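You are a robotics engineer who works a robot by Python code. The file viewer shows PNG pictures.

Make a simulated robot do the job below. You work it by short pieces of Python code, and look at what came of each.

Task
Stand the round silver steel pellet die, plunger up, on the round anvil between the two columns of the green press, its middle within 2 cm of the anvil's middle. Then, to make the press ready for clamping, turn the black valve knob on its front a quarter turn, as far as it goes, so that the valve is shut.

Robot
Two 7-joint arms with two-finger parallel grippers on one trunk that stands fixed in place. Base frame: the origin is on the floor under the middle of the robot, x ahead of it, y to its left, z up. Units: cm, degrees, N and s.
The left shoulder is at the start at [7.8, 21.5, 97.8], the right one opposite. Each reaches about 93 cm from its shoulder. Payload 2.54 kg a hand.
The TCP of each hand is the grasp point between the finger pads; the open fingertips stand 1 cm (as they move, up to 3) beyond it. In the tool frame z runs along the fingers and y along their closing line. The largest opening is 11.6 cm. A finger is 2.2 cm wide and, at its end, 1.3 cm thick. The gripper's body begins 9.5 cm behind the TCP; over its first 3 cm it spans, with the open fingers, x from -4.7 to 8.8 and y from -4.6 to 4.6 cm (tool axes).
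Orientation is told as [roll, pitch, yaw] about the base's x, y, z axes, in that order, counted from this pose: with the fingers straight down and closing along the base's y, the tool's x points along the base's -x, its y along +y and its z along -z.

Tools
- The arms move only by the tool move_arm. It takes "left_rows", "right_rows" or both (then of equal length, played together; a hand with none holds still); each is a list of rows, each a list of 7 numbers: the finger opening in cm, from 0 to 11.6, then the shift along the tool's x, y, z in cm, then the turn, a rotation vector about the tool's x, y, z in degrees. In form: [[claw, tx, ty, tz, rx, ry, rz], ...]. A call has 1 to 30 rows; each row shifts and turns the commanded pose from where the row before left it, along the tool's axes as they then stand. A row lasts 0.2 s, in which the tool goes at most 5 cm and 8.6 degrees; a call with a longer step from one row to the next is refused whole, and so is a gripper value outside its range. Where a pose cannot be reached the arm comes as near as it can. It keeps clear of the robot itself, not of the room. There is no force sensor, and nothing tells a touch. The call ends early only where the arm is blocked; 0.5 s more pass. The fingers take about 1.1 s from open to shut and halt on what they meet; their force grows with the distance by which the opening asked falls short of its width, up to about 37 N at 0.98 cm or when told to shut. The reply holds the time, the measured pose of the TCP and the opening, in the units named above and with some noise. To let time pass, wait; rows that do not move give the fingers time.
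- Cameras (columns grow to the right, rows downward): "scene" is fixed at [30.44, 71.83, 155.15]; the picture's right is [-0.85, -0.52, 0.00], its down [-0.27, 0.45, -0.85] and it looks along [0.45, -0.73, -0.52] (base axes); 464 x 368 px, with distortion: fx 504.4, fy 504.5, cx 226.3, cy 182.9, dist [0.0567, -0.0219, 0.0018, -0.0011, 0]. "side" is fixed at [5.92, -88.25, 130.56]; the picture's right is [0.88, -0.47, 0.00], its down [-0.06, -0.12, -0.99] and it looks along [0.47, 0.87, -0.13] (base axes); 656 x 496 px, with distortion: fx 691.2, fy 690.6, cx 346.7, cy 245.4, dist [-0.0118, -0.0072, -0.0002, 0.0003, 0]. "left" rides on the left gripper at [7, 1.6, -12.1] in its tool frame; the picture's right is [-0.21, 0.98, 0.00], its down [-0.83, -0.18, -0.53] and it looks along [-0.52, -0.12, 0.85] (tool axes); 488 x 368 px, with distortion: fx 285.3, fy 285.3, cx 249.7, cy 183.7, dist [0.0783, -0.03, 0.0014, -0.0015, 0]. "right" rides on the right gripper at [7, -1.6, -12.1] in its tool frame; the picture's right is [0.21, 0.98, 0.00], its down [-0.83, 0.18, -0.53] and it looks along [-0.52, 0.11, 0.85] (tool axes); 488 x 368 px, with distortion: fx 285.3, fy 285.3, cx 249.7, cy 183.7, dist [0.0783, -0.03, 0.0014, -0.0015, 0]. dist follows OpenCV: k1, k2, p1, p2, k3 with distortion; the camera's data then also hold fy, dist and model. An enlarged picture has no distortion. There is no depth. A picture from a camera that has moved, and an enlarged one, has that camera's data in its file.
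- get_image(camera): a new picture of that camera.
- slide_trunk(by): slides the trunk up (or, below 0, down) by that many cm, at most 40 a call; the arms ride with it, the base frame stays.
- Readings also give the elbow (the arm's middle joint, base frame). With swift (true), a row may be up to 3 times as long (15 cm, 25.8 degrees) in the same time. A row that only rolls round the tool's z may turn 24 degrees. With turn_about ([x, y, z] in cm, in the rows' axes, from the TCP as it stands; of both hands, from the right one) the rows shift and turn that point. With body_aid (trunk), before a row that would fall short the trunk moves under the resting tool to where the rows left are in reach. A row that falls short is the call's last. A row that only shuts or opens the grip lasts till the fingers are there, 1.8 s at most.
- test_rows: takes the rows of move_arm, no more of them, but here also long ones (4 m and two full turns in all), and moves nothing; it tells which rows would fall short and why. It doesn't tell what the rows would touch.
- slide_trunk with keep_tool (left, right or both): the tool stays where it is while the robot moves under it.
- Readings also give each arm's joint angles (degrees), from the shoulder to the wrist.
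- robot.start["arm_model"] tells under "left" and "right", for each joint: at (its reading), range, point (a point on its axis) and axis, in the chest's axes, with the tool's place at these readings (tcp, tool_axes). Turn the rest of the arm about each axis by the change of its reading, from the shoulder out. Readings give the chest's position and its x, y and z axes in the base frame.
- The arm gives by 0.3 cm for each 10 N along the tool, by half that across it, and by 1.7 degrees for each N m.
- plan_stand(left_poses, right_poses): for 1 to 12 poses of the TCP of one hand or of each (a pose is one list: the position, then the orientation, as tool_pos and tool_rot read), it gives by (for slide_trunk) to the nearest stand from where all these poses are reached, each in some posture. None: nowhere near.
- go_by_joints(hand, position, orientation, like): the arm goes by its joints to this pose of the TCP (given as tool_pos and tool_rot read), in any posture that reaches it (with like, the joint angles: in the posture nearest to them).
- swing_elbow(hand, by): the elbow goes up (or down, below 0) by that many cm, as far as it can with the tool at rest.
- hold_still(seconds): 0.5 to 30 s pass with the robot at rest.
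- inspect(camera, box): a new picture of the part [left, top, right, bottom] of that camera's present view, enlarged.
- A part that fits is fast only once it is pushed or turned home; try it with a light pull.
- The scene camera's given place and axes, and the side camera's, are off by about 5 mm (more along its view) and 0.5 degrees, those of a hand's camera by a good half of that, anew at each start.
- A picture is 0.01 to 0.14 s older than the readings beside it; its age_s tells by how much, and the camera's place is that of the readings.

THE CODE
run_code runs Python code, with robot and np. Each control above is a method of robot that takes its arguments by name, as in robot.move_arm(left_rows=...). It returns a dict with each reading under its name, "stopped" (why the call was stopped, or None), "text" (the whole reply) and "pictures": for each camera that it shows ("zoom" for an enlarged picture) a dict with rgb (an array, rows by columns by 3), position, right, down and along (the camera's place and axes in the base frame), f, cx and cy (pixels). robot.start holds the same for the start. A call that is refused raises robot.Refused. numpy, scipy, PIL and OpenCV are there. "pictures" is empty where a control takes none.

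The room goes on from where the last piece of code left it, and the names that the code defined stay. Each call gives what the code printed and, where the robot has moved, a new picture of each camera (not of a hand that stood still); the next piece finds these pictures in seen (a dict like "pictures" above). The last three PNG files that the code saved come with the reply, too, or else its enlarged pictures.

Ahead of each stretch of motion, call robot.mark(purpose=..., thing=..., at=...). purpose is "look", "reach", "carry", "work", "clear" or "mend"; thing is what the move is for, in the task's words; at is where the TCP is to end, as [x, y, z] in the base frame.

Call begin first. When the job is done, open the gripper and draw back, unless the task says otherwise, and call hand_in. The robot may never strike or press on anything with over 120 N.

Request:
begin()

```text
The code runs in /workdir/runs/start0.
t: 0.0
left_tool_pos: [46.21, 27.81, 121.06]
left_tool_rot: [0.0, 0.0, 0.1]
left_finger_gap: 11.63
left_joint angles: [165.9, 25.6, -145.2, 63.4, -32.2, 115.2, -162.8]
left_elbow: [17.51, 35.6, 128.68]
right_tool_pos: [32.77, -5.71, 121.03]
right_tool_rot: [0.0, 0.0, 0.0]
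right_finger_gap: 11.58
right_joint angles: [158.2, 22.3, -99.8, 80.3, -28.0, 115.2, -112.7]
right_elbow: [20.59, -32.87, 128.43]
trunk travel left (down, up): [-21.5, 7.4]
chest position: [4.81, -0.06, 97.81]
chest axes: [[1.0, 0.0, 0.0], [0.0, 1.0, 0.0], [0.0, 0.0, 1.0]]
at 0 s; pictures: scene, right, left, side
```

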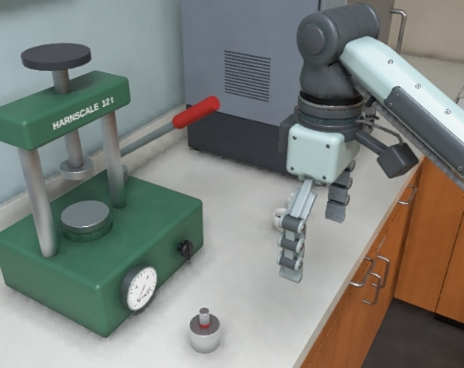

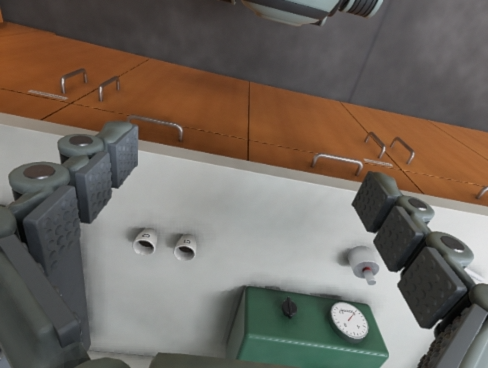

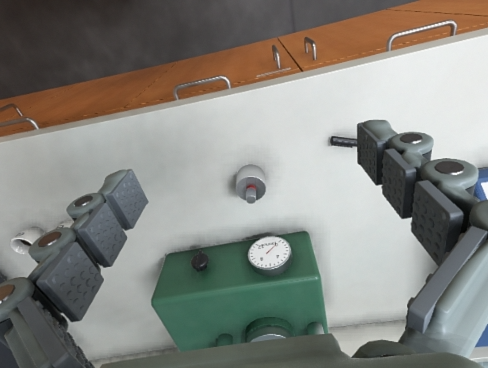

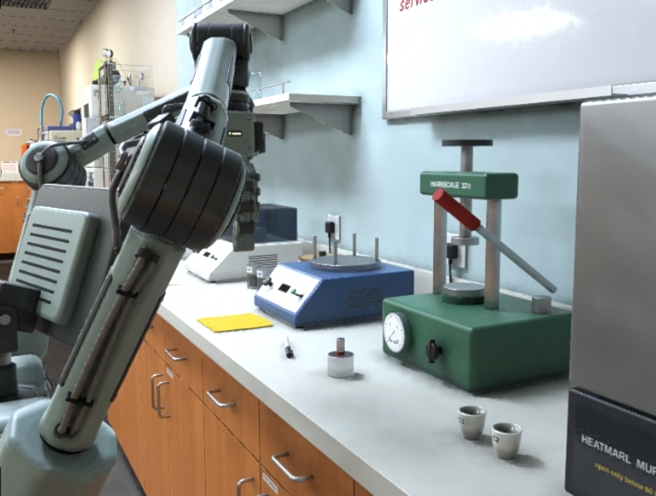

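```python
import numpy as np, cv2
from PIL import Image
print(robot.start.keys())
for k,v in robot.start['pictures'].items():
    print(k,{a:(b if a!='rgb' else b.shape) for a,b in v.items()})
print(robot.start['arm_model'])
Z={}
def insp(name,cam,box):
    r=robot.inspect(camera=cam,box=box)
    p=r['pictures']['zoom']; Z[name]=p
    Image.fromarray(p['rgb']).save(name+'.png')
    print(name,{a:(b if a!='rgb' else b.shape) for a,b in p.items()})
    return p
insp('sc_press','scene',[0,120,240,360])
insp('si_press','side',[300,230,580,440])
insp('l_press','left',[140,140,360,368])
```

```text
dict_keys(['stopped', 'text', 't', 'left_tool_pos', 'left_tool_rot', 'left_finger_gap', 'left_joint angles', 'left_elbow', 'right_tool_pos', 'right_tool_rot', 'right_finger_gap', 'right_joint angles', 'right_elbow', 'trunk travel left (down, up)', 'chest position', 'chest axes', 'pictures', 'arm_model'])
scene {'position': array([ 30.44,  71.83, 155.15]), 'right': array([-0.8531, -0.5218,  0.    ]), 'down': array([-0.2726,  0.4456, -0.8527]), 'along': array([ 0.445 , -0.7274, -0.5224]), 'f': 504.4, 'cx': 226.3, 'cy': 182.9, 'fy': 504.5, 'dist': array([ 0.0567, -0.0219,  0.0018, -0.0011,  0.    ]), 'model': 'radial', 'age_s': 0.028, 'rgb': (368, 464, 3)}
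right {'position': array([ 25.86,  -7.16, 133.02]), 'right': array([-2.135e-01,  9.769e-01,  4.000e-04]), 'down': array([0.8269, 0.1804, 0.5327]), 'along': array([ 0.5203,  0.114 , -0.8463]), 'f': 285.3, 'cx': 249.7, 'cy': 183.7, 'fy': 285.3, 'dist': array([ 0.0783, -0.03  ,  0.0014, -0.0015,  0.    ]), 'model': 'radial', 'age_s': 0.036, 'rgb': (368, 488, 3)}
left {'position': array([ 39.17,  29.33, 133.12]), 'right': array([2.143e-01, 9.768e-01, 2.000e-04]), 'down': array([ 0.8261, -0.1814,  0.5335]), 'along': array([ 0.5212, -0.1142, -0.8458]), 'f': 285.3, 'cx': 249.7, 'cy': 183.7, 'fy': 285.3, 'dist': array([ 0.0783, -0.03  ,  0.0014, -0.0015,  0.    ]), 'model': 'radial', 'age_s': 0.05, 'rgb': (368, 488, 3)}
side {'position': array([  5.92, -88.25, 130.56]), 'right': array([ 0.8825, -0.4703,  0.    ]), 'down': array([-0.0628, -0.1179, -0.991 ]), 'along': array([ 0.4661,  0.8746, -0.1336]), 'f': 691.2, 'cx': 346.7, 'cy': 245.4, 'fy': 690.6, 'dist': array([-0.0118, -0.0072, -0.0002,  0.0003,  0.    ]), 'model': 'radial', 'age_s': 0.053, 'rgb': (496, 656, 3)}
{'left': {'at': [165.87, 25.59, -145.2, 63.43, -32.25, 115.16, -162.79], 'range': [[-66.0, 170.0], [-23.0, 147.0], [-147.0, 147.0], [2.0, 144.0], [-164.0, 164.0], [-115.0, 115.0], [-172.0, 172.0]], 'point': [[3.0, 15.06, 0.0], [3.0, 21.5, 0.0], [5.31, 26.03, 9.18], [12.42, 35.59, 30.69], [21.45, 33.91, 36.85], [41.44, 27.73, 46.7], [41.44, 27.73, 41.2]], 'axis': [[0.0, -1.0, 0.0], [-0.9697, 0.0, 0.2441], [-0.2202, -0.4319, -0.8746], [0.4669, 0.7406, -0.4832], [-0.8645, 0.2672, -0.4258], [0.2956, 0.9553, -0.0005], [-0.0005, 0.0007, 1.0]], 'slides': [False, False, False, False, False, False, False], 'tcp': [41.45, 27.72, 23.2], 'tool_axes': [[-1.0, -0.0003, -0.0005], [-0.0003, 1.0, -0.0007], [0.0005, -0.0007, -1.0]]},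 'right': {'at': [158.25, 22.35, -99.76, 80.35, -28.01, 115.16, -112.72], 'range': [[-66.0, 170.0], [-23.0, 147.0], [-147.0, 147.0], [2.0, 144.0], [-164.0, 164.0], [-115.0, 115.0], [-172.0, 172.0]], 'point': [[3.0, -15.06, 0.0], [3.0, -21.5, 0.0], [6.6, -25.49, 9.02], [15.59, -32.98, 30.64], [19.97, -24.96, 36.86], [28.05, -5.66, 46.69], [28.05, -5.66, 41.19]], 'axis': [[0.0, -1.0, 0.0], [0.9288, 0.0, -0.3706], [0.3428, -0.3802, 0.859], [-0.8915, 0.1568, 0.4251], [0.3496, 0.8348, 0.4252], [-0.9224, 0.3862, 0.0001], [0.0, 0.0001, -1.0]], 'slides': [False, False, False, False, False, False, False], 'tcp': [28.05, -5.65, 23.19], 'tool_axes': [[-1.0, 0.0, 0.0], [0.0, 1.0, 0.0001], [0.0, 0.0001, -1.0]]}}
sc_press {'position': array([ 30.44,  71.83, 155.15]), 'right': array([-0.8531, -0.5218,  0.    ]), 'down': array([-0.2726,  0.4456, -0.8527]), 'along': array([ 0.445 , -0.7274, -0.5224]), 'f': 790.5, 'cx': 371.3, 'cy': 98.4, 'age_s': 0.028, 'rgb': (374, 464, 3)}
si_press {'position': array([  5.92, -88.25, 130.56]), 'right': array([ 0.8825, -0.4703,  0.    ]), 'down': array([-0.0628, -0.1179, -0.991 ]), 'along': array([ 0.4661,  0.8746, -0.1336]), 'f': 1615.9, 'cx': 109.2, 'cy': 40.4, 'age_s': 0.053, 'rgb': (502, 656, 3)}
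l_press {'position': array([ 39.17,  29.33, 133.12]), 'right': array([2.143e-01, 9.768e-01, 2.000e-04]), 'down': array([ 0.8261, -0.1814,  0.5335]), 'along': array([ 0.5212, -0.1142, -0.8458]), 'f': 476.8, 'cx': 243.1, 'cy': 72.9, 'age_s': 0.05, 'rgb': (372, 488, 3)}
at 0 s; pictures: sc_press.png, si_press.png, l_press.png
```

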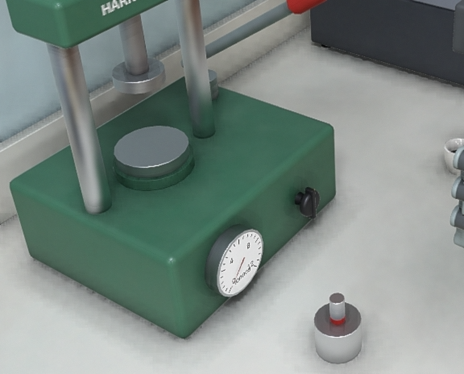

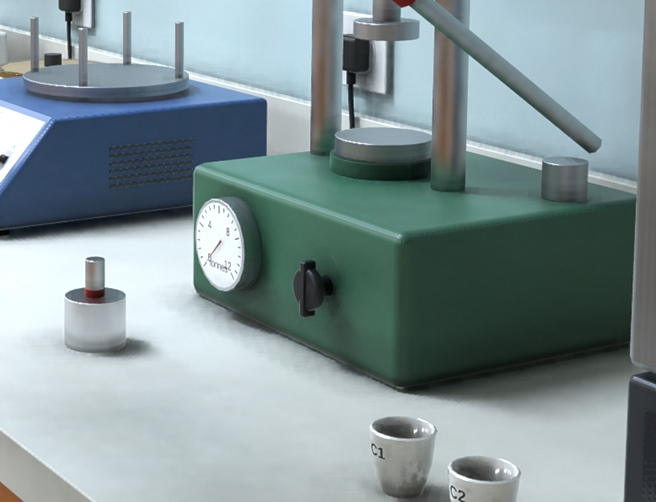

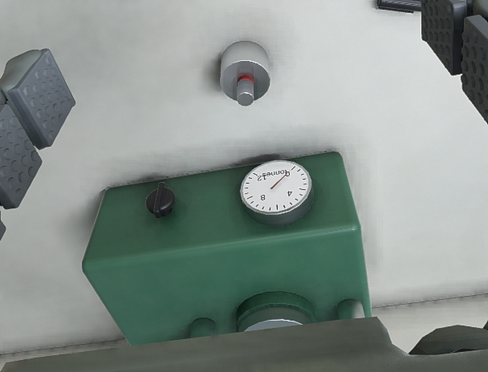

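```python
insp('sc_knob','scene',[150,215,230,280])
insp('si_knob','side',[385,315,485,390])
insp('l_knob','left',[165,230,245,290])
```

```text
sc_knob {'position': array([ 30.44,  71.83, 155.15]), 'right': array([-0.8531, -0.5218,  0.    ]), 'down': array([-0.2726,  0.4456, -0.8527]), 'along': array([ 0.445 , -0.7274, -0.5224]), 'f': 2910.9, 'cx': 440.9, 'cy': -184.8, 'age_s': 0.028, 'rgb': (374, 464, 3)}
si_knob {'position': array([  5.92, -88.25, 130.56]), 'right': array([ 0.8825, -0.4703,  0.    ]), 'down': array([-0.0628, -0.1179, -0.991 ]), 'along': array([ 0.4661,  0.8746, -0.1336]), 'f': 4526.5, 'cx': -250.8, 'cy': -451.7, 'age_s': 0.053, 'rgb': (502, 656, 3)}
l_knob {'position': array([ 39.17,  29.33, 133.12]), 'right': array([2.143e-01, 9.768e-01, 2.000e-04]), 'down': array([ 0.8261, -0.1814,  0.5335]), 'along': array([ 0.5212, -0.1142, -0.8458]), 'f': 1756.0, 'cx': 516.1, 'cy': -278.1, 'age_s': 0.05, 'rgb': (372, 488, 3)}
at 0 s; pictures: sc_knob.png, si_knob.png, l_knob.png
```

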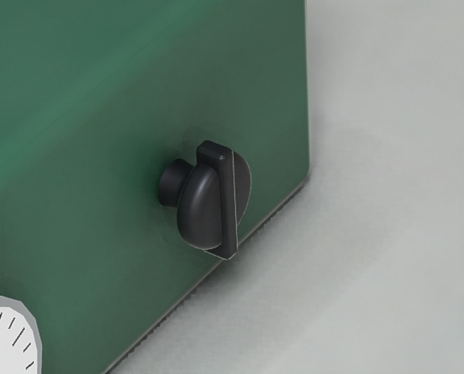

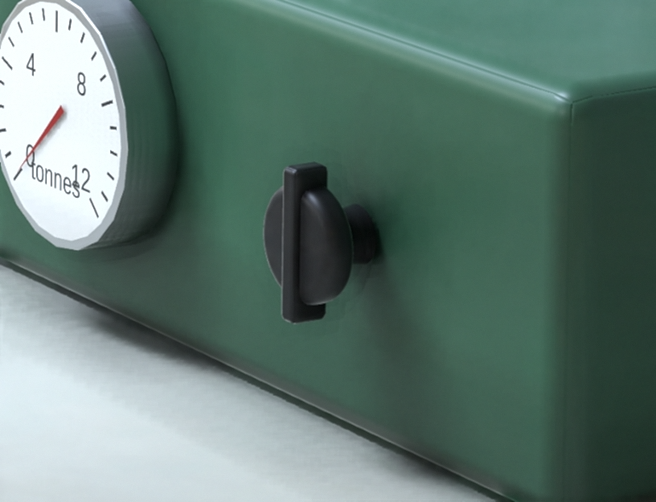

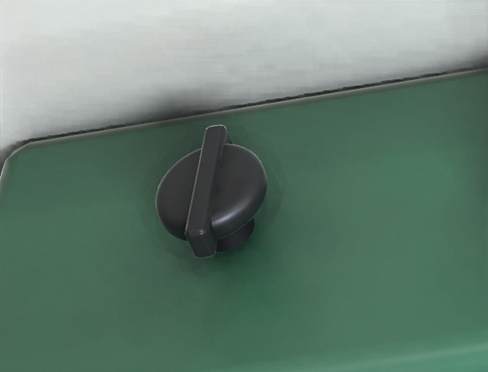

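```python
insp('sc_die','scene',[165,298,245,362])
insp('si_die','side',[290,318,400,400])
insp('l_die','left',[210,155,292,217])
```

```text
sc_die {'position': array([ 30.44,  71.83, 155.15]), 'right': array([-0.8531, -0.5218,  0.    ]), 'down': array([-0.2726,  0.4456, -0.8527]), 'along': array([ 0.445 , -0.7274, -0.5224]), 'f': 2937.9, 'cx': 355.1, 'cy': -663.6, 'age_s': 0.028, 'rgb': (374, 464, 3)}
si_die {'position': array([  5.92, -88.25, 130.56]), 'right': array([ 0.8825, -0.4703,  0.    ]), 'down': array([-0.0628, -0.1179, -0.991 ]), 'along': array([ 0.4661,  0.8746, -0.1336]), 'f': 4118.8, 'cx': 338.1, 'cy': -427.1, 'age_s': 0.053, 'rgb': (502, 656, 3)}
l_die {'position': array([ 39.17,  29.33, 133.12]), 'right': array([2.143e-01, 9.768e-01, 2.000e-04]), 'down': array([ 0.8261, -0.1814,  0.5335]), 'along': array([ 0.5212, -0.1142, -0.8458]), 'f': 1700.2, 'cx': 236.1, 'cy': 172.5, 'age_s': 0.05, 'rgb': (372, 488, 3)}
at 0 s; pictures: sc_die.png, si_die.png, l_die.png
```

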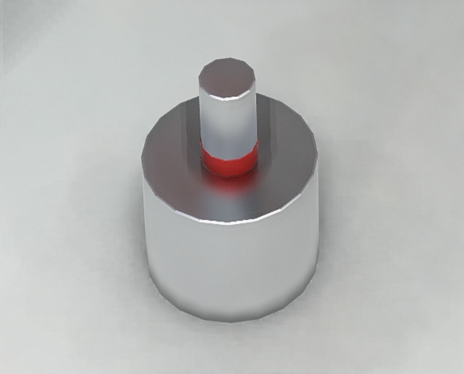

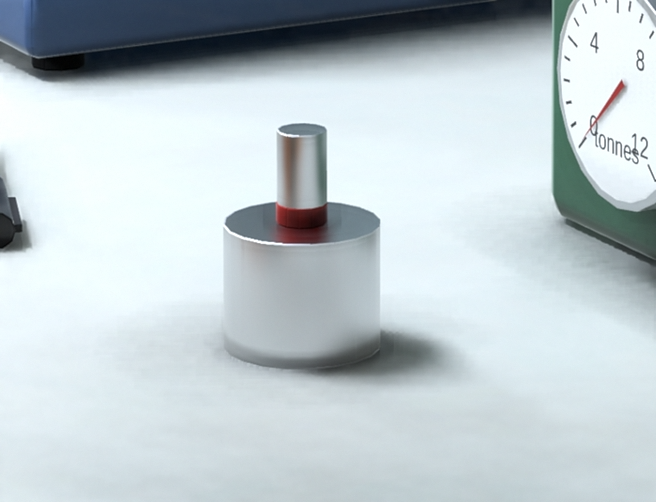

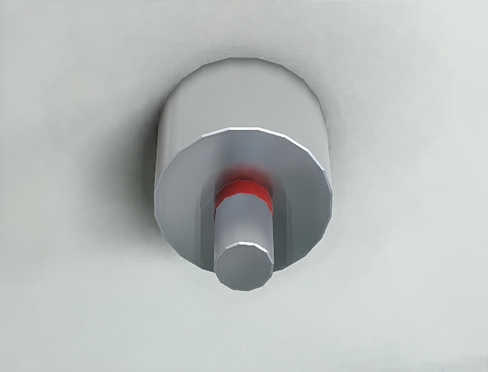

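```python
insp('sc_anv','scene',[15,140,155,260])
insp('si_anv','side',[400,210,550,322])
insp('r_press','right',[220,230,410,368])
```

```text
sc_anv {'position': array([ 30.44,  71.83, 155.15]), 'right': array([-0.8531, -0.5218,  0.    ]), 'down': array([-0.2726,  0.4456, -0.8527]), 'along': array([ 0.445 , -0.7274, -0.5224]), 'f': 1575.6, 'cx': 669.4, 'cy': 133.9, 'age_s': 0.028, 'rgb': (374, 464, 3)}
si_anv {'position': array([  5.92, -88.25, 130.56]), 'right': array([ 0.8825, -0.4703,  0.    ]), 'down': array([-0.0628, -0.1179, -0.991 ]), 'along': array([ 0.4661,  0.8746, -0.1336]), 'f': 3019.4, 'cx': -233.1, 'cy': 160.5, 'age_s': 0.053, 'rgb': (502, 656, 3)}
r_press {'position': array([ 25.86,  -7.16, 133.02]), 'right': array([-2.135e-01,  9.769e-01,  4.000e-04]), 'down': array([0.8269, 0.1804, 0.5327]), 'along': array([ 0.5203,  0.114 , -0.8463]), 'f': 746.0, 'cx': 77.2, 'cy': -105.8, 'age_s': 0.036, 'rgb': (372, 488, 3)}
at 0 s; pictures: sc_anv.png, si_anv.png, r_press.png
```

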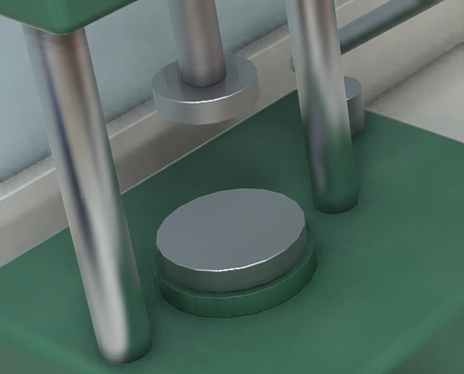

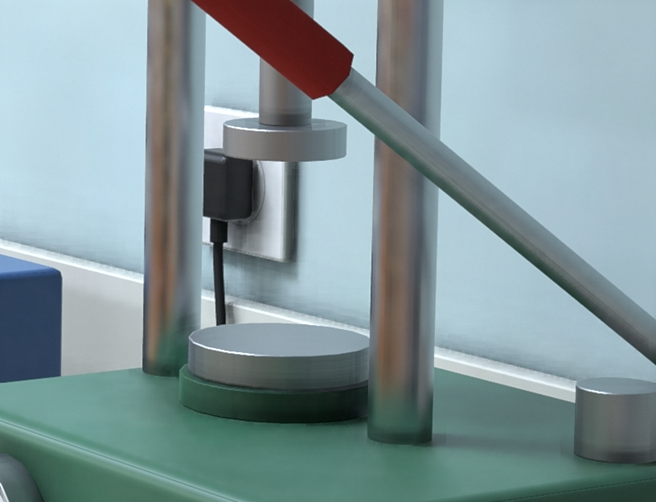

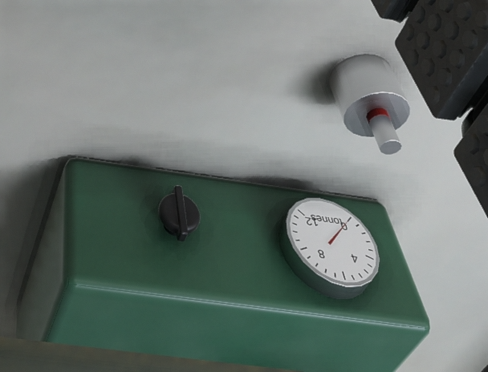

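```python
np.set_printoptions(precision=2,suppress=True)
def ray(p,uv):
    if isinstance(p,str): p=Z[p]
    u,v=uv
    if 'dist' in p:
        K=np.array([[p['f'],0,p['cx']],[0,p.get('fy',p['f']),p['cy']],[0,0,1]])
        x,y=cv2.undistortPoints(np.array([[[u,v]]],float),K,np.array(p['dist'],float))[0,0]
    else:
        x=(u-p['cx'])/p['f']; y=(v-p['cy'])/p['f']
    d=np.array(p['along'])+x*np.array(p['right'])+y*np.array(p['down'])
    return np.array(p['position'],float),d/np.linalg.norm(d)
def tri(*obs):
    A=np.zeros((3,3));b=np.zeros(3);R=[]
    for n,uv in obs:
        o,d=ray(n,uv);M=np.eye(3)-np.outer(d,d);A+=M;b+=M@o;R.append((o,M))
    X=np.linalg.solve(A,b)
    return X,np.array([np.linalg.norm(M@(X-o)) for o,M in R])
def onz(n,uv,z):
    o,d=ray(n,uv);return o+d*(z-o[2])/d[2]
def proj(p,X):
    if isinstance(p,str): p=Z[p]
    X=np.array(X,float)-p['position']
    x=X@p['right']/(X@p['along']);y=X@p['down']/(X@p['along'])
    if 'dist' in p:
        k1,k2,p1,p2,k3=p['dist'];r2=x*x+y*y;c=1+k1*r2+k2*r2*r2
        x,y=x*c+2*p1*x*y+p2*(r2+2*x*x),y*c+p1*(r2+2*y*y)+2*p2*x*y
    return np.array([p['cx']+p['f']*x,p['cy']+p.get('fy',p['f'])*y])
print('plunger top',tri(('sc_die',(226.5,78)),('si_die',(301.5,130)),('l_die',(244,267)),('r_press',(390.5,147))))
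print('body top',tri(('sc_die',(229.5,158)),('si_die',(302,223)),('l_die',(243,202)),('r_press',(377.5,114))))
print('anvil',tri(('sc_anv',(231,229)),('si_anv',(283,339))))
print('ram bottom',tri(('sc_anv',(206,97)),('si_anv',(285,152))))
print('col L base',tri(('sc_anv',(123,347)),('si_anv',(172,371))))
print('col R base',tri(('sc_anv',(335,200)),('si_anv',(400,437))))
print('knob bar top front',tri(('sc_knob',(226,154)),('si_knob',(291,169)),('l_knob',(197,234)),('r_press',(182,233))))
print('knob bar bot front',tri(('sc_knob',(231,256)),('si_knob',(288,320)),('l_knob',(216,127)),('r_press',(178,186))))
print('front top right corner',tri(('sc_press',(331,127)),('si_press',(402,237)),('l_press',(85,266)),('r_press',(76,284))))
print('front top left corner',tri(('sc_press',(172,261)),('si_press',(196,168)),('l_press',(358,226)),('r_press',(427,326))))
print('front bot right corner',tri(('sc_press',(335,195)),('si_press',(402,387)),('l_press',(106,189)),('r_press',(70,157))))
print('front bot left corner',tri(('sc_press',(184,336)),('si_press',(196,292)),('l_press',(340,153)),('r_press',(381,201))))
print('gauge',tri(('sc_press',(240,263)),('si_press',(220,244)),('l_press',(276,187)),('r_press',(333,240))))
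```

```text
plunger top (array([64.32, 24.22, 96.23]), array([0.74, 0.55, 0.5 , 0.77]))
body top (array([64.3 , 24.25, 93.18]), array([0.75, 0.55, 0.5 , 0.8 ]))
anvil (array([ 91.04,  21.39, 103.47]), array([0.42, 0.42]))
ram bottom (array([ 91.04,  21.46, 112.2 ]), array([0.34, 0.34]))
col L base (array([ 91.11,  29.98, 100.53]), array([0.26, 0.26]))
col R base (array([ 91.04,  12.99, 100.6 ]), array([0.37, 0.37]))
knob bar top front (array([75.91, 11.87, 97.34]), array([0.95, 0.43, 0.55, 0.7 ]))
knob bar bot front (array([75.89, 11.91, 93.09]), array([0.93, 0.49, 0.58, 0.78]))
front top right corner (array([ 78.69,   3.74, 100.84]), array([0.96, 0.59, 0.54, 0.85]))
front top left corner (array([ 78.56,  32.29, 100.77]), array([0.8 , 0.63, 0.51, 0.72]))
front bot right corner (array([78.75,  3.22, 89.56]), array([0.91, 0.49, 0.6 , 0.79]))
front bot left corner (array([78.78, 32.39, 89.59]), array([0.68, 0.78, 0.66, 0.76]))
gauge (array([76.5 , 24.92, 95.78]), array([0.89, 0.59, 0.62, 0.78]))
at 0 s; pictures: none, as the robot has not moved
```

```python
insp('sc_top','scene',[0,20,240,200])
insp('si_top','side',[390,120,590,320])
insp('sc_hand','scene',[210,0,464,300])
```

```text
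sc_top {'position': array([ 30.44,  71.83, 155.15]), 'right': array([-0.85, -0.52,  0.  ]), 'down': array([-0.27,  0.45, -0.85]), 'along': array([ 0.45, -0.73, -0.52]), 'f': 986.1, 'cx': 437.0, 'cy': 328.7, 'age_s': 0.028, 'rgb': (374, 464, 3)}
si_top {'position': array([  5.92, -88.25, 130.56]), 'right': array([ 0.88, -0.47,  0.  ]), 'down': array([-0.06, -0.12, -0.99]), 'along': array([ 0.47,  0.87, -0.13]), 'f': 1729.2, 'cx': -31.1, 'cy': 314.5, 'age_s': 0.053, 'rgb': (502, 656, 3)}
sc_hand {'position': array([ 30.44,  71.83, 155.15]), 'right': array([-0.85, -0.52,  0.  ]), 'down': array([-0.27,  0.45, -0.85]), 'along': array([ 0.45, -0.73, -0.52]), 'f': 631.6, 'cx': 167.1, 'cy': 227.8, 'age_s': 0.028, 'rgb': (374, 464, 3)}
at 0 s; pictures: sc_top.png, si_top.png, sc_hand.png
```

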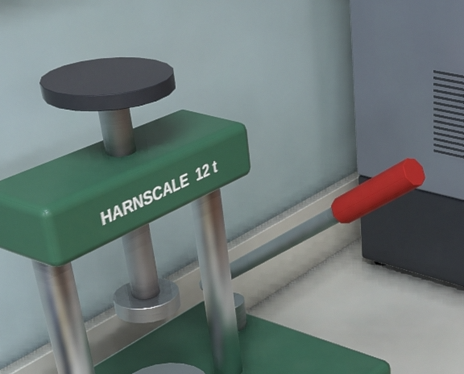

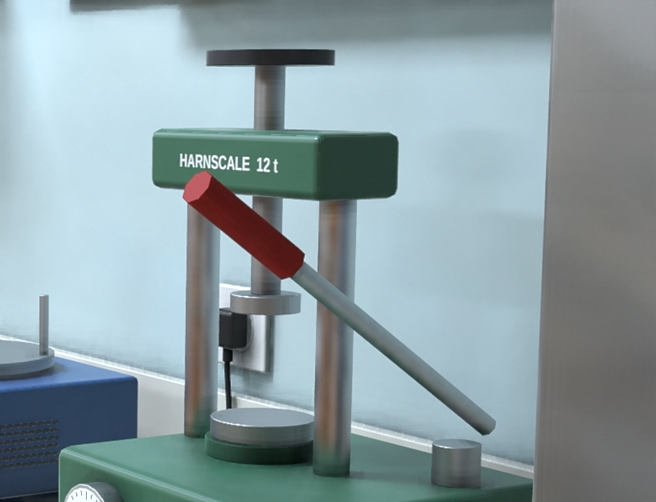

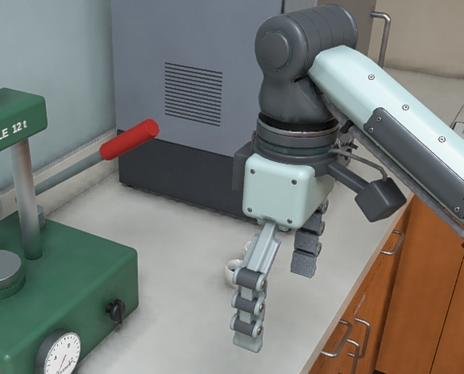

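```python
insp('si_hand','side',[120,10,340,270])
insp('si_edge','side',[130,280,560,496])
insp('r_cups','right',[100,190,230,290])
```

```text
si_hand {'position': array([  5.92, -88.25, 130.56]), 'right': array([ 0.88, -0.47,  0.  ]), 'down': array([-0.06, -0.12, -0.99]), 'along': array([ 0.47,  0.87, -0.13]), 'f': 1328.3, 'cx': 552.8, 'cy': 454.1, 'age_s': 0.053, 'rgb': (502, 656, 3)}
si_edge {'position': array([  5.92, -88.25, 130.56]), 'right': array([ 0.88, -0.47,  0.  ]), 'down': array([-0.06, -0.12, -0.99]), 'along': array([ 0.47,  0.87, -0.13]), 'f': 1050.9, 'cx': 330.6, 'cy': 96.1, 'age_s': 0.053, 'rgb': (502, 656, 3)}
r_cups {'position': array([ 25.86,  -7.16, 133.02]), 'right': array([-0.21,  0.98,  0.  ]), 'down': array([0.83, 0.18, 0.53]), 'along': array([ 0.52,  0.11, -0.85]), 'f': 1073.4, 'cx': 556.1, 'cy': -22.9, 'age_s': 0.036, 'rgb': (372, 488, 3)}
at 0 s; pictures: si_hand.png, si_edge.png, r_cups.png
```

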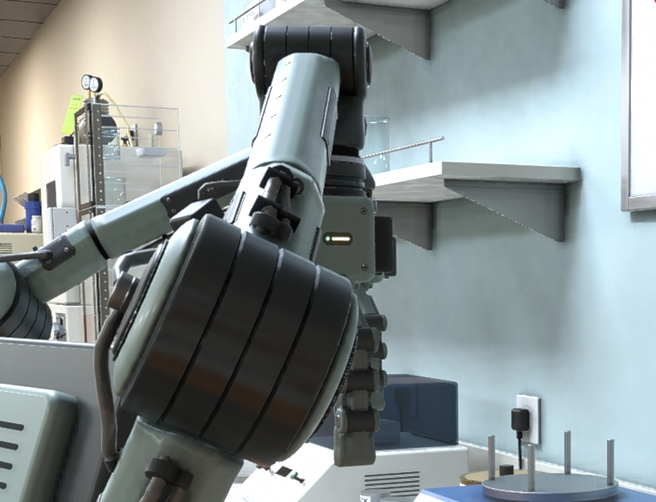

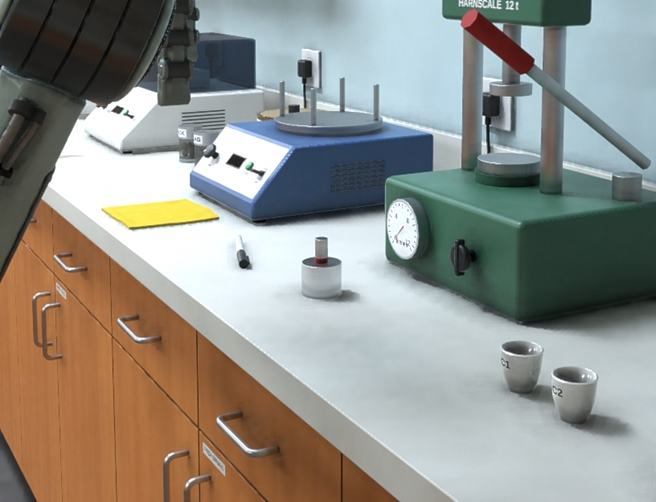

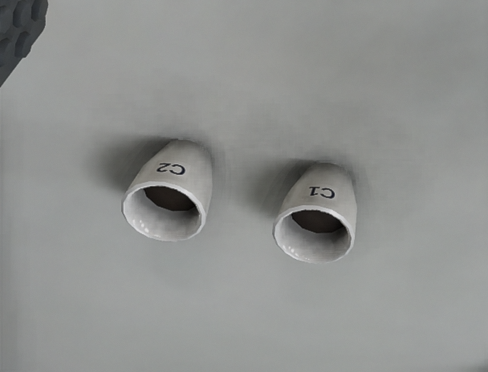

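```python
from scipy.optimize import least_squares
from scipy.spatial.transform import Rotation as Rot
import copy
OBS={
'plunger':[('sc_die',(226.5,78)),('si_die',(301.5,130)),('l_die',(244,267)),('r_press',(390.5,147))],
'bodytop':[('sc_die',(229.5,158)),('si_die',(302,223)),('l_die',(243,202)),('r_press',(377.5,114))],
'anvil':[('sc_anv',(231,229)),('si_anv',(283,339))],
'ramtop':[('sc_anv',(205.5,80)),('si_anv',(285,125))],
'colL':[('sc_anv',(123,347)),('si_anv',(172,371))],
'colR':[('sc_anv',(335,200)),('si_anv',(400,437))],
'ktop':[('sc_knob',(226,154)),('si_knob',(291,169)),('l_knob',(197,234)),('r_press',(182,233))],
'kbot':[('sc_knob',(231,256)),('si_knob',(288,320)),('l_knob',(216,127)),('r_press',(178,186))],
'gauge':[('sc_press',(240,263)),('si_press',(220,244)),('l_press',(276,187)),('r_press',(333,240))],
'ftr':[('sc_press',(331,127)),('si_press',(402,237)),('l_press',(85,266)),('r_press',(76,284))],
'ftl':[('sc_press',(172,261)),('si_press',(196,168)),('l_press',(358,226)),('r_press',(427,326))],
'wheel':[('sc_top',(107,76)),('si_top',(271,51))],
'lever':[('sc_top',(414,172)),('si_top',(197,187))],
'c1':[('r_cups',(313,234)),('si_edge',(522,347))],
'c2':[('r_cups',(163,213)),('si_edge',(575,373))],
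}
def camof(n): return {'sc':'scene','si':'side','l':'left','r':'right'}[n.split('_')[0]]
def corr(p,c):
    q=dict(p);R=Rot.from_rotvec(np.radians(c[3:])).as_matrix()
    q['position']=np.array(p['position'])+c[:3]
    for k in('right','down','along'): q[k]=R@np.array(p[k])
    return q
cams=['scene','side','left','right']
names=list(OBS)
X0=np.array([tri(*OBS[n])[0] for n in names])
def res(x):
    C={c:x[6*i:6*i+6] for i,c in enumerate(cams)};P=x[24:].reshape(-1,3);r=[]
    for n,X in zip(names,P):
        for im,uv in OBS[n]:
            s=4 if n in('ftr','ftl') else 2
            r+=list((proj(corr(Z[im],C[camof(im)]),X)-uv)/s)
    for c in cams:
        s=0.4 if c in('scene','side') else 0.22
        r+=list(C[c][:3]/s)+list(C[c][3:]/s)
    return np.array(r)
sol=least_squares(res,np.r_[np.zeros(24),X0.ravel()])
CC={c:sol.x[6*i:6*i+6] for i,c in enumerate(cams)}
print(CC, sol.cost)
PT=dict(zip(names,sol.x[24:].reshape(-1,3)))
cov=np.linalg.inv(sol.jac.T@sol.jac);sd=np.sqrt(np.diag(cov))[24:].reshape(-1,3)
for n,s in zip(names,sd): print(n,PT[n],s)
def ZC(n): return corr(Z[n],CC[camof(n)])
zc=PT['bodytop'][2]-4
print('edge',[onz(ZC('si_edge'),uv,zc) for uv in[(45,190),(200,322),(408,470)]])
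print('beam',tri((ZC('sc_top'),(247,173)),(ZC('si_top'),(318,198))),tri((ZC('sc_top'),(52,265)),(ZC('si_top'),(154,186))))
print('pen',onz(ZC('si_edge'),(243,262),zc+.7),onz(ZC('si_edge'),(239,238),zc+.7))
```

```text
{'scene': array([-0.07,  0.29,  0.66, -0.35, -0.4 ,  0.14]), 'side': array([ 0.13,  0.4 , -0.02,  0.41,  0.01, -0.03]), 'left': array([-0.05, -0.  , -0.08,  0.04,  0.08, -0.02]), 'right': array([ 0.03, -0.21, -0.12, -0.26,  0.05, -0.1 ])} 9.564245796864864
plunger [64.31 24.02 96.73] [0.26 0.2  0.28]
bodytop [64.29 24.03 93.69] [0.27 0.21 0.29]
anvil [ 91.23  21.62 104.59] [0.36 0.24 0.3 ]
ramtop [ 91.12  21.65 114.47] [0.35 0.24 0.28]
colL [ 91.27  30.2  101.67] [0.37 0.25 0.31]
colR [ 91.22  13.22 101.7 ] [0.36 0.24 0.3 ]
ktop [75.88 11.77 97.83] [0.3  0.21 0.27]
kbot [75.85 11.76 93.6 ] [0.3  0.21 0.29]
gauge [76.51 24.76 96.24] [0.34 0.25 0.31]
ftr [ 78.77   3.67 101.27] [0.41 0.29 0.33]
ftl [ 78.63  32.12 101.16] [0.42 0.32 0.36]
wheel [ 91.22  21.64 133.6 ] [0.38 0.29 0.27]
lever [ 73.32   6.24 124.22] [0.3  0.29 0.25]
c1 [ 67.54 -11.1   93.8 ] [0.31 0.23 0.3 ]
c2 [ 67.63 -18.55  93.86] [0.29 0.24 0.29]
edge [array([ 48.04, 100.81,  89.69]), array([47.27, 21.43, 89.69]), array([ 49.32, -19.74,  89.69])]
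beam (array([ 87.66,  11.25, 122.8 ]), array([0.03, 0.03])) (array([ 87.76,  32.44, 122.82]), array([0.11, 0.11]))
pen [60.25 39.1  90.39] [64.66 50.79 90.39]
at 0 s; pictures: none, as the robot has not moved
```

```python
AM=robot.start['arm_model']
R0=np.diag([-1.,1,-1])
def rpy2R(r): return Rot.from_euler('xyz',r,degrees=True).as_matrix()@R0
def R2rpy(R): return Rot.from_matrix(R@R0.T).as_euler('xyz',degrees=True)
def fk(h,q,chest=(4.81,-0.06,97.81)):
    m=AM[h];R=np.eye(3);t=np.zeros(3);pts=[];axs=[]
    for i in range(7):
        p=np.array(m['point'][i]);a=np.array(m['axis'][i]);a=a/np.linalg.norm(a)
        pts.append(R@p+t+chest);axs.append(R@a)
        Ri=Rot.from_rotvec(a*np.radians(q[i]-m['at'][i])).as_matrix()
        t=R@(p-Ri@p)+t;R=R@Ri
    return R@np.array(m['tcp'])+t+chest,R@np.array(m['tool_axes']).T,np.array(pts),np.array(axs)
def ik(h,P,R,q0,chest=(4.81,-0.06,97.81),w=0.002):
    lo,hi=np.array(AM[h]['range']).T
    def f(q):
        p,r,_,_=fk(h,q,chest)
        return np.r_[p-P,np.degrees(Rot.from_matrix(r@R.T).as_rotvec())*0.3,w*(q-q0)]
    s=least_squares(f,np.clip(q0,lo+.01,hi-.01),bounds=(lo,hi))
    return s.x,np.linalg.norm(s.fun[:6])
def handR(tilt,yaw=0,roll=0,up=True):
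    t=np.radians(tilt)
    z=np.array([np.cos(t),0,-np.sin(t)]);x=np.array([np.sin(t),0,np.cos(t)])*(1 if up else -1)
    R=np.c_[x,np.cross(z,x),z]
    return Rot.from_euler('x',roll,degrees=True).as_matrix()@Rot.from_euler('z',yaw,degrees=True).as_matrix()@R
print(fk('left',[0,0,0,2,0,0,0]))
rng=np.random.default_rng(0)
for nm,P,R in [('die up20',[64.3,24,92],handR(20)),('die dn40',[64.3,24,92],handR(40,up=False)),('anv up20',[91.2,21.6,107],handR(20)),('knob0',[76.5,11.8,95.7],handR(15)),('knob90',[76.5,11.8,95.7],handR(15,roll=90))]:
    print(nm,R2rpy(R))
    lo,hi=np.array(AM['left']['range']).T
    for k in range(10):
        q,e=ik('left',np.array(P),R,rng.uniform(lo,hi) if k else np.array(AM['left']['at']))
        if e<0.2: print('  ',k,q.round(0),'elbow',fk('left',q)[2][3].round(0))
```

```text
(array([ 9.82, 21.44,  5.27]), array([[-1.  , -0.  ,  0.03],
       [-0.  ,  1.  ,  0.  ],
       [-0.03,  0.  , -1.  ]]), array([[ 7.81, 15.  , 97.81],
       [ 7.81, 21.44, 97.81],
       [ 7.81, 21.44, 87.32],
       [ 9.81, 21.43, 62.81],
       [ 8.19, 21.44, 51.87],
       [ 8.99, 21.44, 28.75],
       [ 9.19, 21.44, 23.26]]), array([[ 0.  , -1.  ,  0.  ],
       [ 1.  ,  0.  ,  0.  ],
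       [ 0.  ,  0.  ,  1.  ],
       [ 0.  , -1.  , -0.  ],
       [-0.03, -0.  ,  1.  ],
       [ 0.  , -1.  , -0.  ],
       [-0.03, -0.  ,  1.  ]]))
die up20 [  0.  70. 180.]
   0 [ 103.   66. -100.  127. -153.   62.   81.] elbow [ 24.  53. 101.]
   5 [  38.   41.  -21.  127. -160.   80.   38.] elbow [26. 44. 78.]
   6 [  34.   30.  -13.  127. -164.   83.   27.] elbow [26. 39. 74.]
   7 [  51.   56.  -40.  127.   24.  -73. -125.] elbow [25. 50. 86.]
die dn40 [  0. -50.   0.]
   0 [ 139.   53. -134.  117. -114.   51. -107.] elbow [ 23.  48. 114.]
   1 [  47.    0.    4.  117.    1. -113.   -4.] elbow [35. 22. 75.]
   2 [ 76.  56. -56. 117.  51. -83.  52.] elbow [28. 50. 94.]
   3 [ 130.   57. -122.  117. -116.   58. -111.] elbow [ 24.  50. 110.]
   9 [  47.   -4.    7.  117.   -4. -113.   -8.] elbow [35. 19. 75.]
anv up20 [  0.  70. 180.]
   0 [ 127.   15. -147.   52.  -80.   20.   48.] elbow [ 36.  29. 117.]
   2 [ 85. -15.  35.  52. 156.  59. -19.] elbow [42. 13. 96.]
   3 [  82.   10.  -22.   52. -164.   61.   12.] elbow [42. 27. 95.]
   4 [117. -23. 118.  52. -75. -33. 132.] elbow [ 37.   9. 112.]
   6 [117. -23. 118.  52. -75. -33. 132.] elbow [ 37.   9. 112.]
   7 [ 81.  -7.  14.  52. -10. -62. 172.] elbow [42. 18. 94.]
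   8 [126. -16. 143.  52.  84.  22. -50.] elbow [ 36.  13. 117.]
knob0 [  0.  75. 180.]
   0 [ 130.   24. -137.  101.   30.  -49.  -64.] elbow [ 34.  34. 117.]
   1 [  77.   35.  -67.  101. -164.   70.   65.] elbow [37. 40. 92.]
   3 [ -63.  147.   61.  101. -152.   57.  100.] elbow [ 35.  39. 111.]
   4 [ 44. -23.   4. 101. -19. -68. 172.] elbow [32.  8. 76.]
   6 [ 44. -22.   4. 101. -19. -68. 172.] elbow [32.  8. 76.]
   7 [ 44. -23.   4. 101. -19. -68. 171.] elbow [32.  8. 76.]
   8 [ 44. -16.  -2. 101. 164.  70.  -2.] elbow [33. 11. 75.]
   9 [ 44. -23.   4. 101. -19. -68. 171.] elbow [32.  8. 76.]
knob90 [-90.   0. 105.]
   0 [ 128.    7. -147.   97.   30.  -72. -133.] elbow [ 36.  24. 118.]
   1 [ 78.  28. -77.  97.  -9. -82. 172.] elbow [39. 36. 91.]
   2 [ 113.   21. -124.   97. -164.   80.   26.] elbow [ 39.  33. 110.]
   3 [ 36. -22.  -6.  97. 134.  48. -72.] elbow [29.  8. 73.]
   5 [ 37. -18. -10.  97. 136.  51. -68.] elbow [29. 11. 72.]
   6 [ 113.   21. -124.   97. -164.   80.   26.] elbow [ 39.  33. 110.]
   7 [ 68.  25. -64.  97. 164.  80. -18.] elbow [38. 34. 86.]
   9 [ 78.  28. -77.  97.  -9. -82. 172.] elbow [39. 36. 91.]
at 0 s; pictures: none, as the robot has not moved
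```

```python
def rows_from(P,R,poses):
    rows=[]
    for g,p,r in poses:
        t=R.T@(np.array(p)-P);rv=np.degrees(Rot.from_matrix(R.T@r).as_rotvec())
        rows.append([float(g)]+[float(v) for v in t]+[float(v) for v in rv]);P=np.array(p,float);R=r
    return rows
def ease(n,a=0.2):
    # trapezoid speed profile
    t=(np.arange(n)+.5)/n;v=np.minimum(1,np.minimum(t,1-t)/a+0.15);return np.cumsum(v)/v.sum()
def Rz(a): return Rot.from_euler('z',a,degrees=True).as_matrix()
def Ry(a): return Rot.from_euler('y',a,degrees=True).as_matrix()
Pc=np.array([46.23,27.75,121.03]);Rc=R0.copy()
TILT=20
PRE=np.array([57.0,24.0,97.0])
def path1(sign,n=28):
    out=[]
    for s in ease(n,0.15):
        R=Ry(-(90-TILT)*s)@R0@Rz(sign*180*s)
        p=Pc+(PRE-Pc)*np.array([1-(1-s)**1.5,s,s**1.2])
        out.append((11.6+(9-11.6)*s,p,R))
    return out
for sign in(1,-1):
    ps=path1(sign);rows=rows_from(Pc,Rc,ps)
    print(sign,np.abs(ps[-1][2]-handR(TILT)).max(),max(np.linalg.norm(r[4:]) for r in rows))
    r=robot.test_rows(left_rows=rows);print(r['text'])
    q=np.array(AM['left']['at'])
    for i,(g,p,R) in enumerate(ps):
        q,e=ik('left',p,R,q)
        if i%4==3: print(i,q.round(0),round(e,2),fk('left',q)[2][3].round(0))
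```

```text
1 1.224646799147353e-16 7.721674109538685
left hand would fall short: row 6, 7, 8, 9, 10, 11, 12, 13, 14, 15, 16, 17, 18, 19, 20, 21, 22, 23, 24, 25, 26, 27 (row 6: joint 6, 7 at its end (1 is at the shoulder); short by 0.5 cm and 4.0 degrees; another posture of the arm reaches the last pose; with body_aid the robot looks for a place from which the rows are in reach)
3 [ 162.   34. -130.   71.  -44.  111. -172.] 0.0 [ 18.  40. 126.]
7 [ 134.   49.  -81.   90.  -74.  115. -172.] 3.18 [ 25.  46. 115.]
11 [ 121.   50.  -68.  109.  -90.  115. -172.] 9.19 [ 28.  47. 111.]
15 [ 170.   39. -146.  133. -116.   61. -172.] 11.22 [ 14.  43. 125.]
19 [ 165.   30. -147.  140. -132.   69. -172.] 11.84 [ 18.  38. 127.]
23 [ 157.   12. -147.  144. -135.   83. -172.] 13.71 [ 23.  28. 129.]
27 [ 155.   -5. -147.  144. -128.   86. -172.] 15.26 [ 24.  17. 129.]
-1 1.224646799147353e-16 7.721674109538685
every row is in reach
3 [ 169.   27. -147.   71.  -34.  105. -144.] 0.0 [ 15.  37. 129.]
7 [ 170.   36. -140.   84.  -44.   92. -106.] 0.0 [ 14.  41. 126.]
11 [ 170.   44. -137.   98.  -57.   80.  -68.] 0.0 [ 14.  45. 123.]
15 [ 170.   50. -138.  111.  -72.   68.  -29.] 0.0 [ 13.  47. 121.]
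19 [ 169.   55. -142.  123.  -92.   57.   15.] 0.0 [ 13.  49. 118.]
23 [ 160.   61. -142.  134. -123.   56.   63.] 0.0 [ 15.  51. 114.]
27 [ 149.   65. -139.  139. -143.   60.   91.] 0.0 [ 17.  53. 111.]
at 0 s; pictures: scene, side
```

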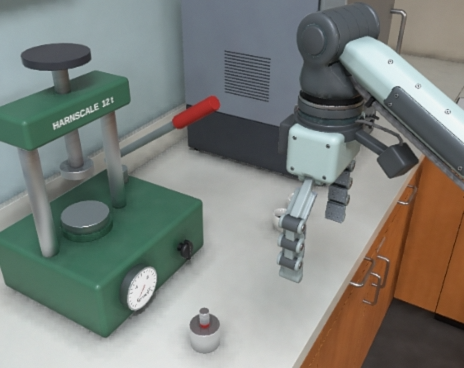

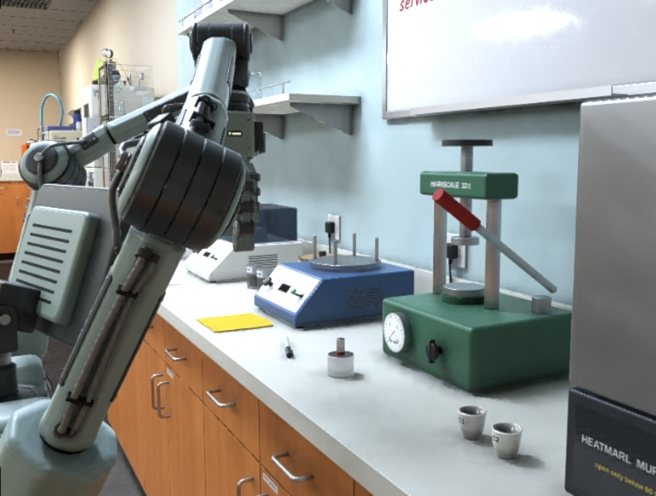

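```python
ps=path1(-1)
K=np.array([77.0,11.77,95.7])
def knobpose(roll,back=2.0,tilt=15):
    R=handR(tilt,roll=roll);return K-back*R[:,2],R
seq=ps[2::3]+[ps[-1],(9,[63.3,24,92.4],handR(20)),(9,[66,24,108],handR(20)),(9,[78,22,108],handR(20)),(9,[90.2,21.6,108],handR(20)),(9,[76,21,109],handR(20)),(4,*knobpose(0,8)),(4,*knobpose(0))]+[(4,*knobpose(a)) for a in(30,60,95)]+[(4,*knobpose(95,10))]
r=robot.test_rows(left_rows=rows_from(Pc,Rc,seq));print(r['text']);print(r.keys())
q=np.array(AM['left']['at'])
for i,(g,p,R) in enumerate(seq):
    q,e=ik('left',np.array(p),R,q);print(i,q.round(0),round(e,2),fk('left',q)[2][3].round(0))
p=insp('sc_f','scene',[255,165,375,295])
p=insp('l_f','left',[0,110,200,330])
p=insp('l_f2','left',[320,90,488,300])
```

```text
every row is in reach
dict_keys(['stopped', 'text', 'every row is in reach', 'pictures'])
0 [ 168.   26. -147.   67.  -32.  109. -152.] 0.0 [ 16.  36. 129.]
1 [ 170.   31. -144.   77.  -38.   99. -125.] 0.0 [ 15.  39. 128.]
2 [ 170.   38. -139.   87.  -47.   89.  -97.] 0.0 [ 14.  42. 126.]
3 [ 170.   44. -137.   98.  -57.   80.  -68.] 0.0 [ 14.  45. 123.]
4 [ 170.   49. -137.  108.  -68.   71.  -39.] 0.0 [ 13.  47. 121.]
5 [ 170.   53. -140.  117.  -81.   62.   -7.] 0.0 [ 13.  48. 119.]
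6 [ 167.   57. -141.  126. -100.   57.   27.] 0.0 [ 14.  50. 117.]
7 [ 158.   62. -139.  134. -123.   58.   62.] 0.0 [ 16.  52. 113.]
8 [ 148.   66. -136.  138. -141.   60.   87.] 0.0 [ 17.  53. 110.]
9 [ 147.   66. -136.  139. -143.   61.   90.] 0.0 [ 17.  53. 110.]
10 [ 134.   59. -136.  128. -154.   55.   98.] 0.0 [ 23.  51. 110.]
11 [ 147.   54. -128.  115. -123.   52.   75.] 0.0 [ 21.  49. 116.]
12 [ 135.   39. -126.   90. -120.   42.   72.] 0.0 [ 29.  42. 117.]
13 [ 120.   24. -120.   55. -104.   33.   49.] 0.0 [ 37.  34. 113.]
14 [ 133.   42. -119.   94. -121.   48.   70.] 0.0 [ 28.  44. 116.]
15 [ 122.   38. -117.  115. -150.   66.  100.] 0.0 [ 33.  42. 112.]
16 [ 117.   34. -117.  104. -152.   59.   99.] 0.0 [ 35.  40. 111.]
17 [ 123.   26. -126.  102. -149.   65.   80.] 0.0 [ 36.  35. 114.]
18 [ 126.   16. -136.  101. -149.   71.   62.] 0.0 [ 36.  30. 117.]
19 [ 129.    6. -147.  100. -151.   75.   43.] 0.0 [ 36.  24. 118.]
20 [ 133.    5. -143.  113. -147.   86.   47.] 0.0 [ 34.  23. 121.]
sc_f {'position': array([ 30.44,  71.83, 155.15]), 'right': array([-0.85, -0.52,  0.  ]), 'down': array([-0.27,  0.45, -0.85]), 'along': array([ 0.45, -0.73, -0.52]), 'f': 1455.5, 'cx': -23.1, 'cy': 51.7, 'age_s': 0.028, 'rgb': (374, 464, 3)}
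l_f {'position': array([ 39.17,  29.33, 133.12]), 'right': array([0.21, 0.98, 0.  ]), 'down': array([ 0.83, -0.18,  0.53]), 'along': array([ 0.52, -0.11, -0.85]), 'f': 491.1, 'cx': 412.4, 'cy': 125.9, 'age_s': 0.05, 'rgb': (372, 488, 3)}
l_f2 {'position': array([ 39.17,  29.33, 133.12]), 'right': array([0.21, 0.98, 0.  ]), 'down': array([ 0.83, -0.18,  0.53]), 'along': array([ 0.52, -0.11, -0.85]), 'f': 513.0, 'cx': 57.1, 'cy': 166.7, 'age_s': 0.05, 'rgb': (372, 488, 3)}
at 0 s; pictures: scene, side, sc_f.png, l_f.png, l_f2.png
```

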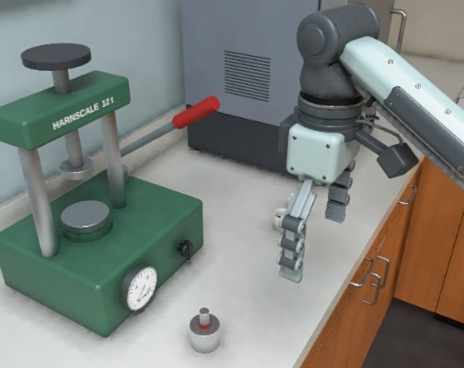

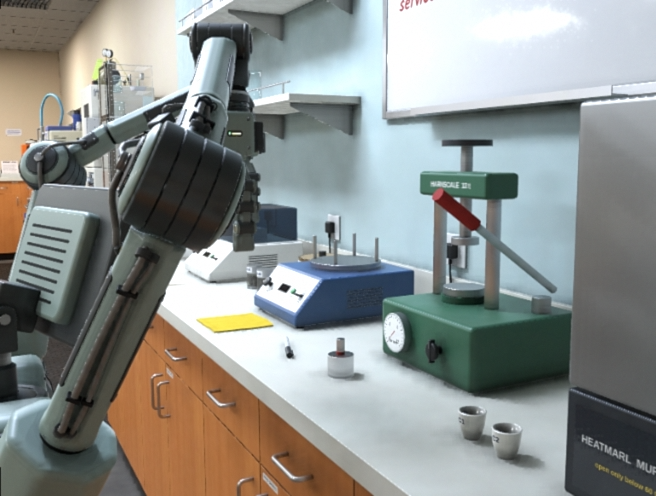

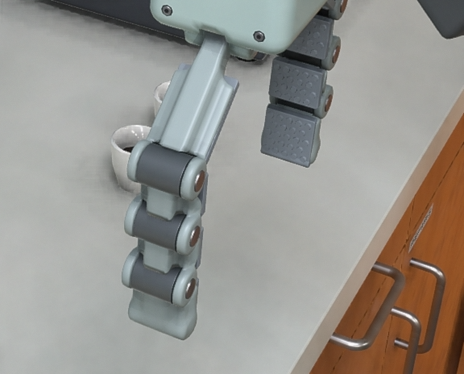

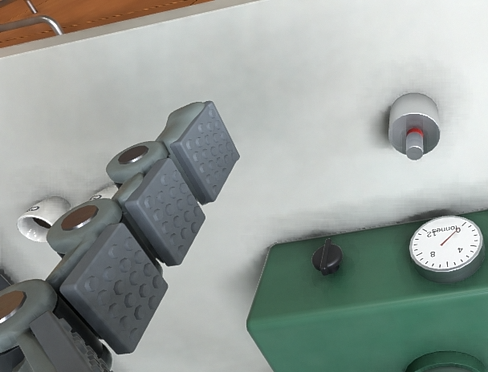

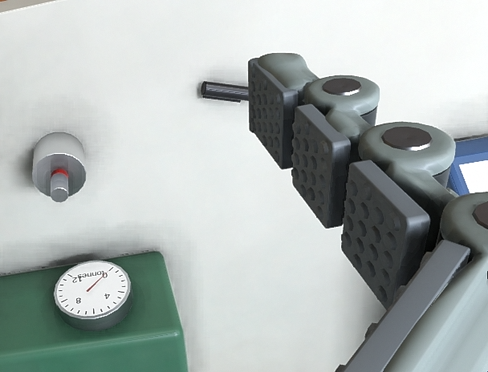

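```python
def tool_on_y(n,uv,y,P,R):
    o,d=ray(n,uv);o=R.T@(o-P);d=R.T@d;return o+d*(y-o[1])/d[1]
for uv in[(212,101),(240,156),(212,202),(177,143)]: print(tool_on_y('l_f',uv,-5.81,Pc,Rc))
for uv in[(172,158),(205,217),(180,264),(127,205),(122,222),(168,287),(132,353),(70,290)]: print(' ',tool_on_y('l_f',uv,-5.81,Pc,Rc))
for uv in[(249,60),(249,130),(281,168),(281,90)]: print(tool_on_y('l_f2',uv,5.81,Pc,Rc))
print('edge',onz('l_f',(20,52),89.7),onz('l_f',(200,11),89.7))
def go(poses,**kw):
    global Pc,Rc,last
    rows=rows_from(Pc,Rc,poses)
    last=robot.move_arm(left_rows=rows,**kw)
    Pc=np.array(poses[-1][1],float);Rc=poses[-1][2]
    print('stopped',last['stopped'],'| cmd',Pc,R2rpy(Rc));print(last['text'])
    Rm=rpy2R(last['left_tool_rot']);print('err',np.array(last['left_tool_pos'])-Pc,np.degrees(Rot.from_matrix(Rm@Rc.T).as_rotvec()))
    return last
```

```text
[ 1.31 -5.81  0.72]
[-0.78 -5.81  0.74]
[-0.61 -5.81 -1.66]
[ 1.45 -5.81 -1.71]
  [ 1.31 -5.81 -2.17]
  [-0.64 -5.81 -2.24]
  [-0.62 -5.81 -3.89]
  [ 1.55 -5.81 -4.19]
  [ 1.41 -5.81 -4.56]
  [-0.62 -5.81 -4.58]
  [-0.57 -5.81 -6.23]
  [ 1.47 -5.81 -6.32]
[0.77 5.81 1.92]
[-1.62  5.81  2.06]
[-1.31  5.81 -0.63]
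[ 0.94  5.81 -0.55]
edge [ 49.75 -11.33  89.7 ] [49.69  7.22 89.7 ]
at 0 s; pictures: none, as the robot has not moved
```

```python
robot.mark(purpose='reach',thing='pellet die',at=[63.0,24.0,92.5])
go(path1(-1))
```

```text
stopped None | cmd [57. 24. 97.] [ -0.  70. 180.]
t: 6.3
left_tool_pos: [56.87, 23.84, 97.02]
left_tool_rot: [0.1, 70.1, -179.7]
left_finger_gap: 9.0
left_joint angles: [131.2, 70.1, -118.1, 138.7, -142.2, 65.7, 83.4]
left_elbow: [18.42, 53.68, 105.86]
right_tool_pos: [32.77, -5.71, 121.03]
right_tool_rot: [0.0, 0.0, 0.0]
right_finger_gap: 11.58
right_joint angles: [158.3, 22.2, -99.7, 80.0, -28.0, 115.4, -112.8]
right_elbow: [20.39, -33.11, 128.41]
left joints allow a turn about the tool's z of: [270.0, -90.0]
trunk travel left (down, up): [-21.5, 7.4]
chest position: [4.84, -0.07, 97.68]
chest axes: [[1.0, 0.0, 0.0], [0.0, 1.0, 0.0], [0.0, 0.0, 1.0]]
err [-0.13 -0.16  0.02] [-0.03 -0.1   0.21]
at 6 s; pictures: scene, left, side
```

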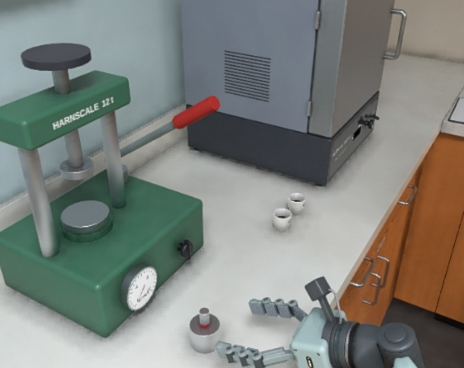

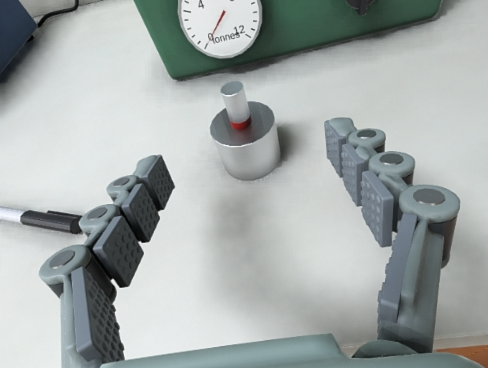

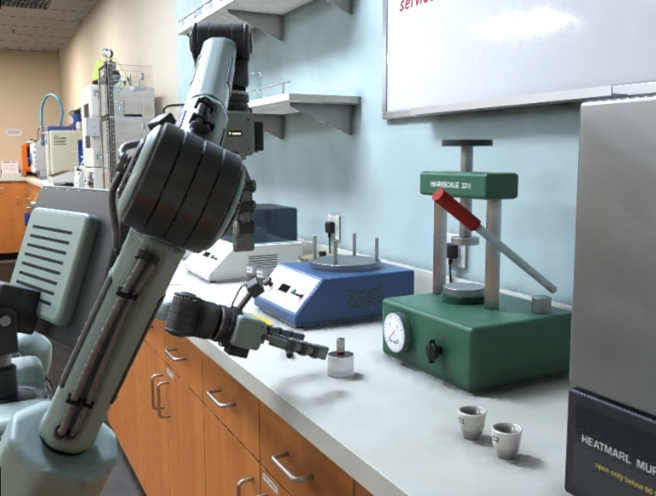

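```python
POSE={'l':(np.array(robot.start['left_tool_pos']),rpy2R(robot.start['left_tool_rot']))}
POSE['l2']=(np.array(last['left_tool_pos']),rpy2R(last['left_tool_rot']))
insp('l2_die','left',[180,70,310,190])
insp('si2_hand','side',[250,300,370,390])
insp('sc2_hand','scene',[180,270,320,368])
```

```text
l2_die {'position': array([ 47.97,  22.46, 107.68]), 'right': array([-0.07, -0.98, -0.2 ]), 'down': array([-0.78,  0.18, -0.6 ]), 'along': array([ 0.62,  0.12, -0.78]), 'f': 893.4, 'cx': 258.2, 'cy': 352.6, 'age_s': 0.049, 'rgb': (372, 488, 3)}
si2_hand {'position': array([  5.92, -88.25, 130.56]), 'right': array([ 0.88, -0.47,  0.  ]), 'down': array([-0.06, -0.12, -0.99]), 'along': array([ 0.47,  0.87, -0.13]), 'f': 3773.1, 'cx': 528.6, 'cy': -293.8, 'age_s': 0.052, 'rgb': (502, 656, 3)}
sc2_hand {'position': array([ 30.44,  71.83, 155.15]), 'right': array([-0.85, -0.52,  0.  ]), 'down': array([-0.27,  0.45, -0.85]), 'along': array([ 0.45, -0.73, -0.52]), 'f': 1676.8, 'cx': 153.4, 'cy': -261.0, 'age_s': 0.027, 'rgb': (374, 464, 3)}
at 6 s; pictures: l2_die.png, si2_hand.png, sc2_hand.png
```

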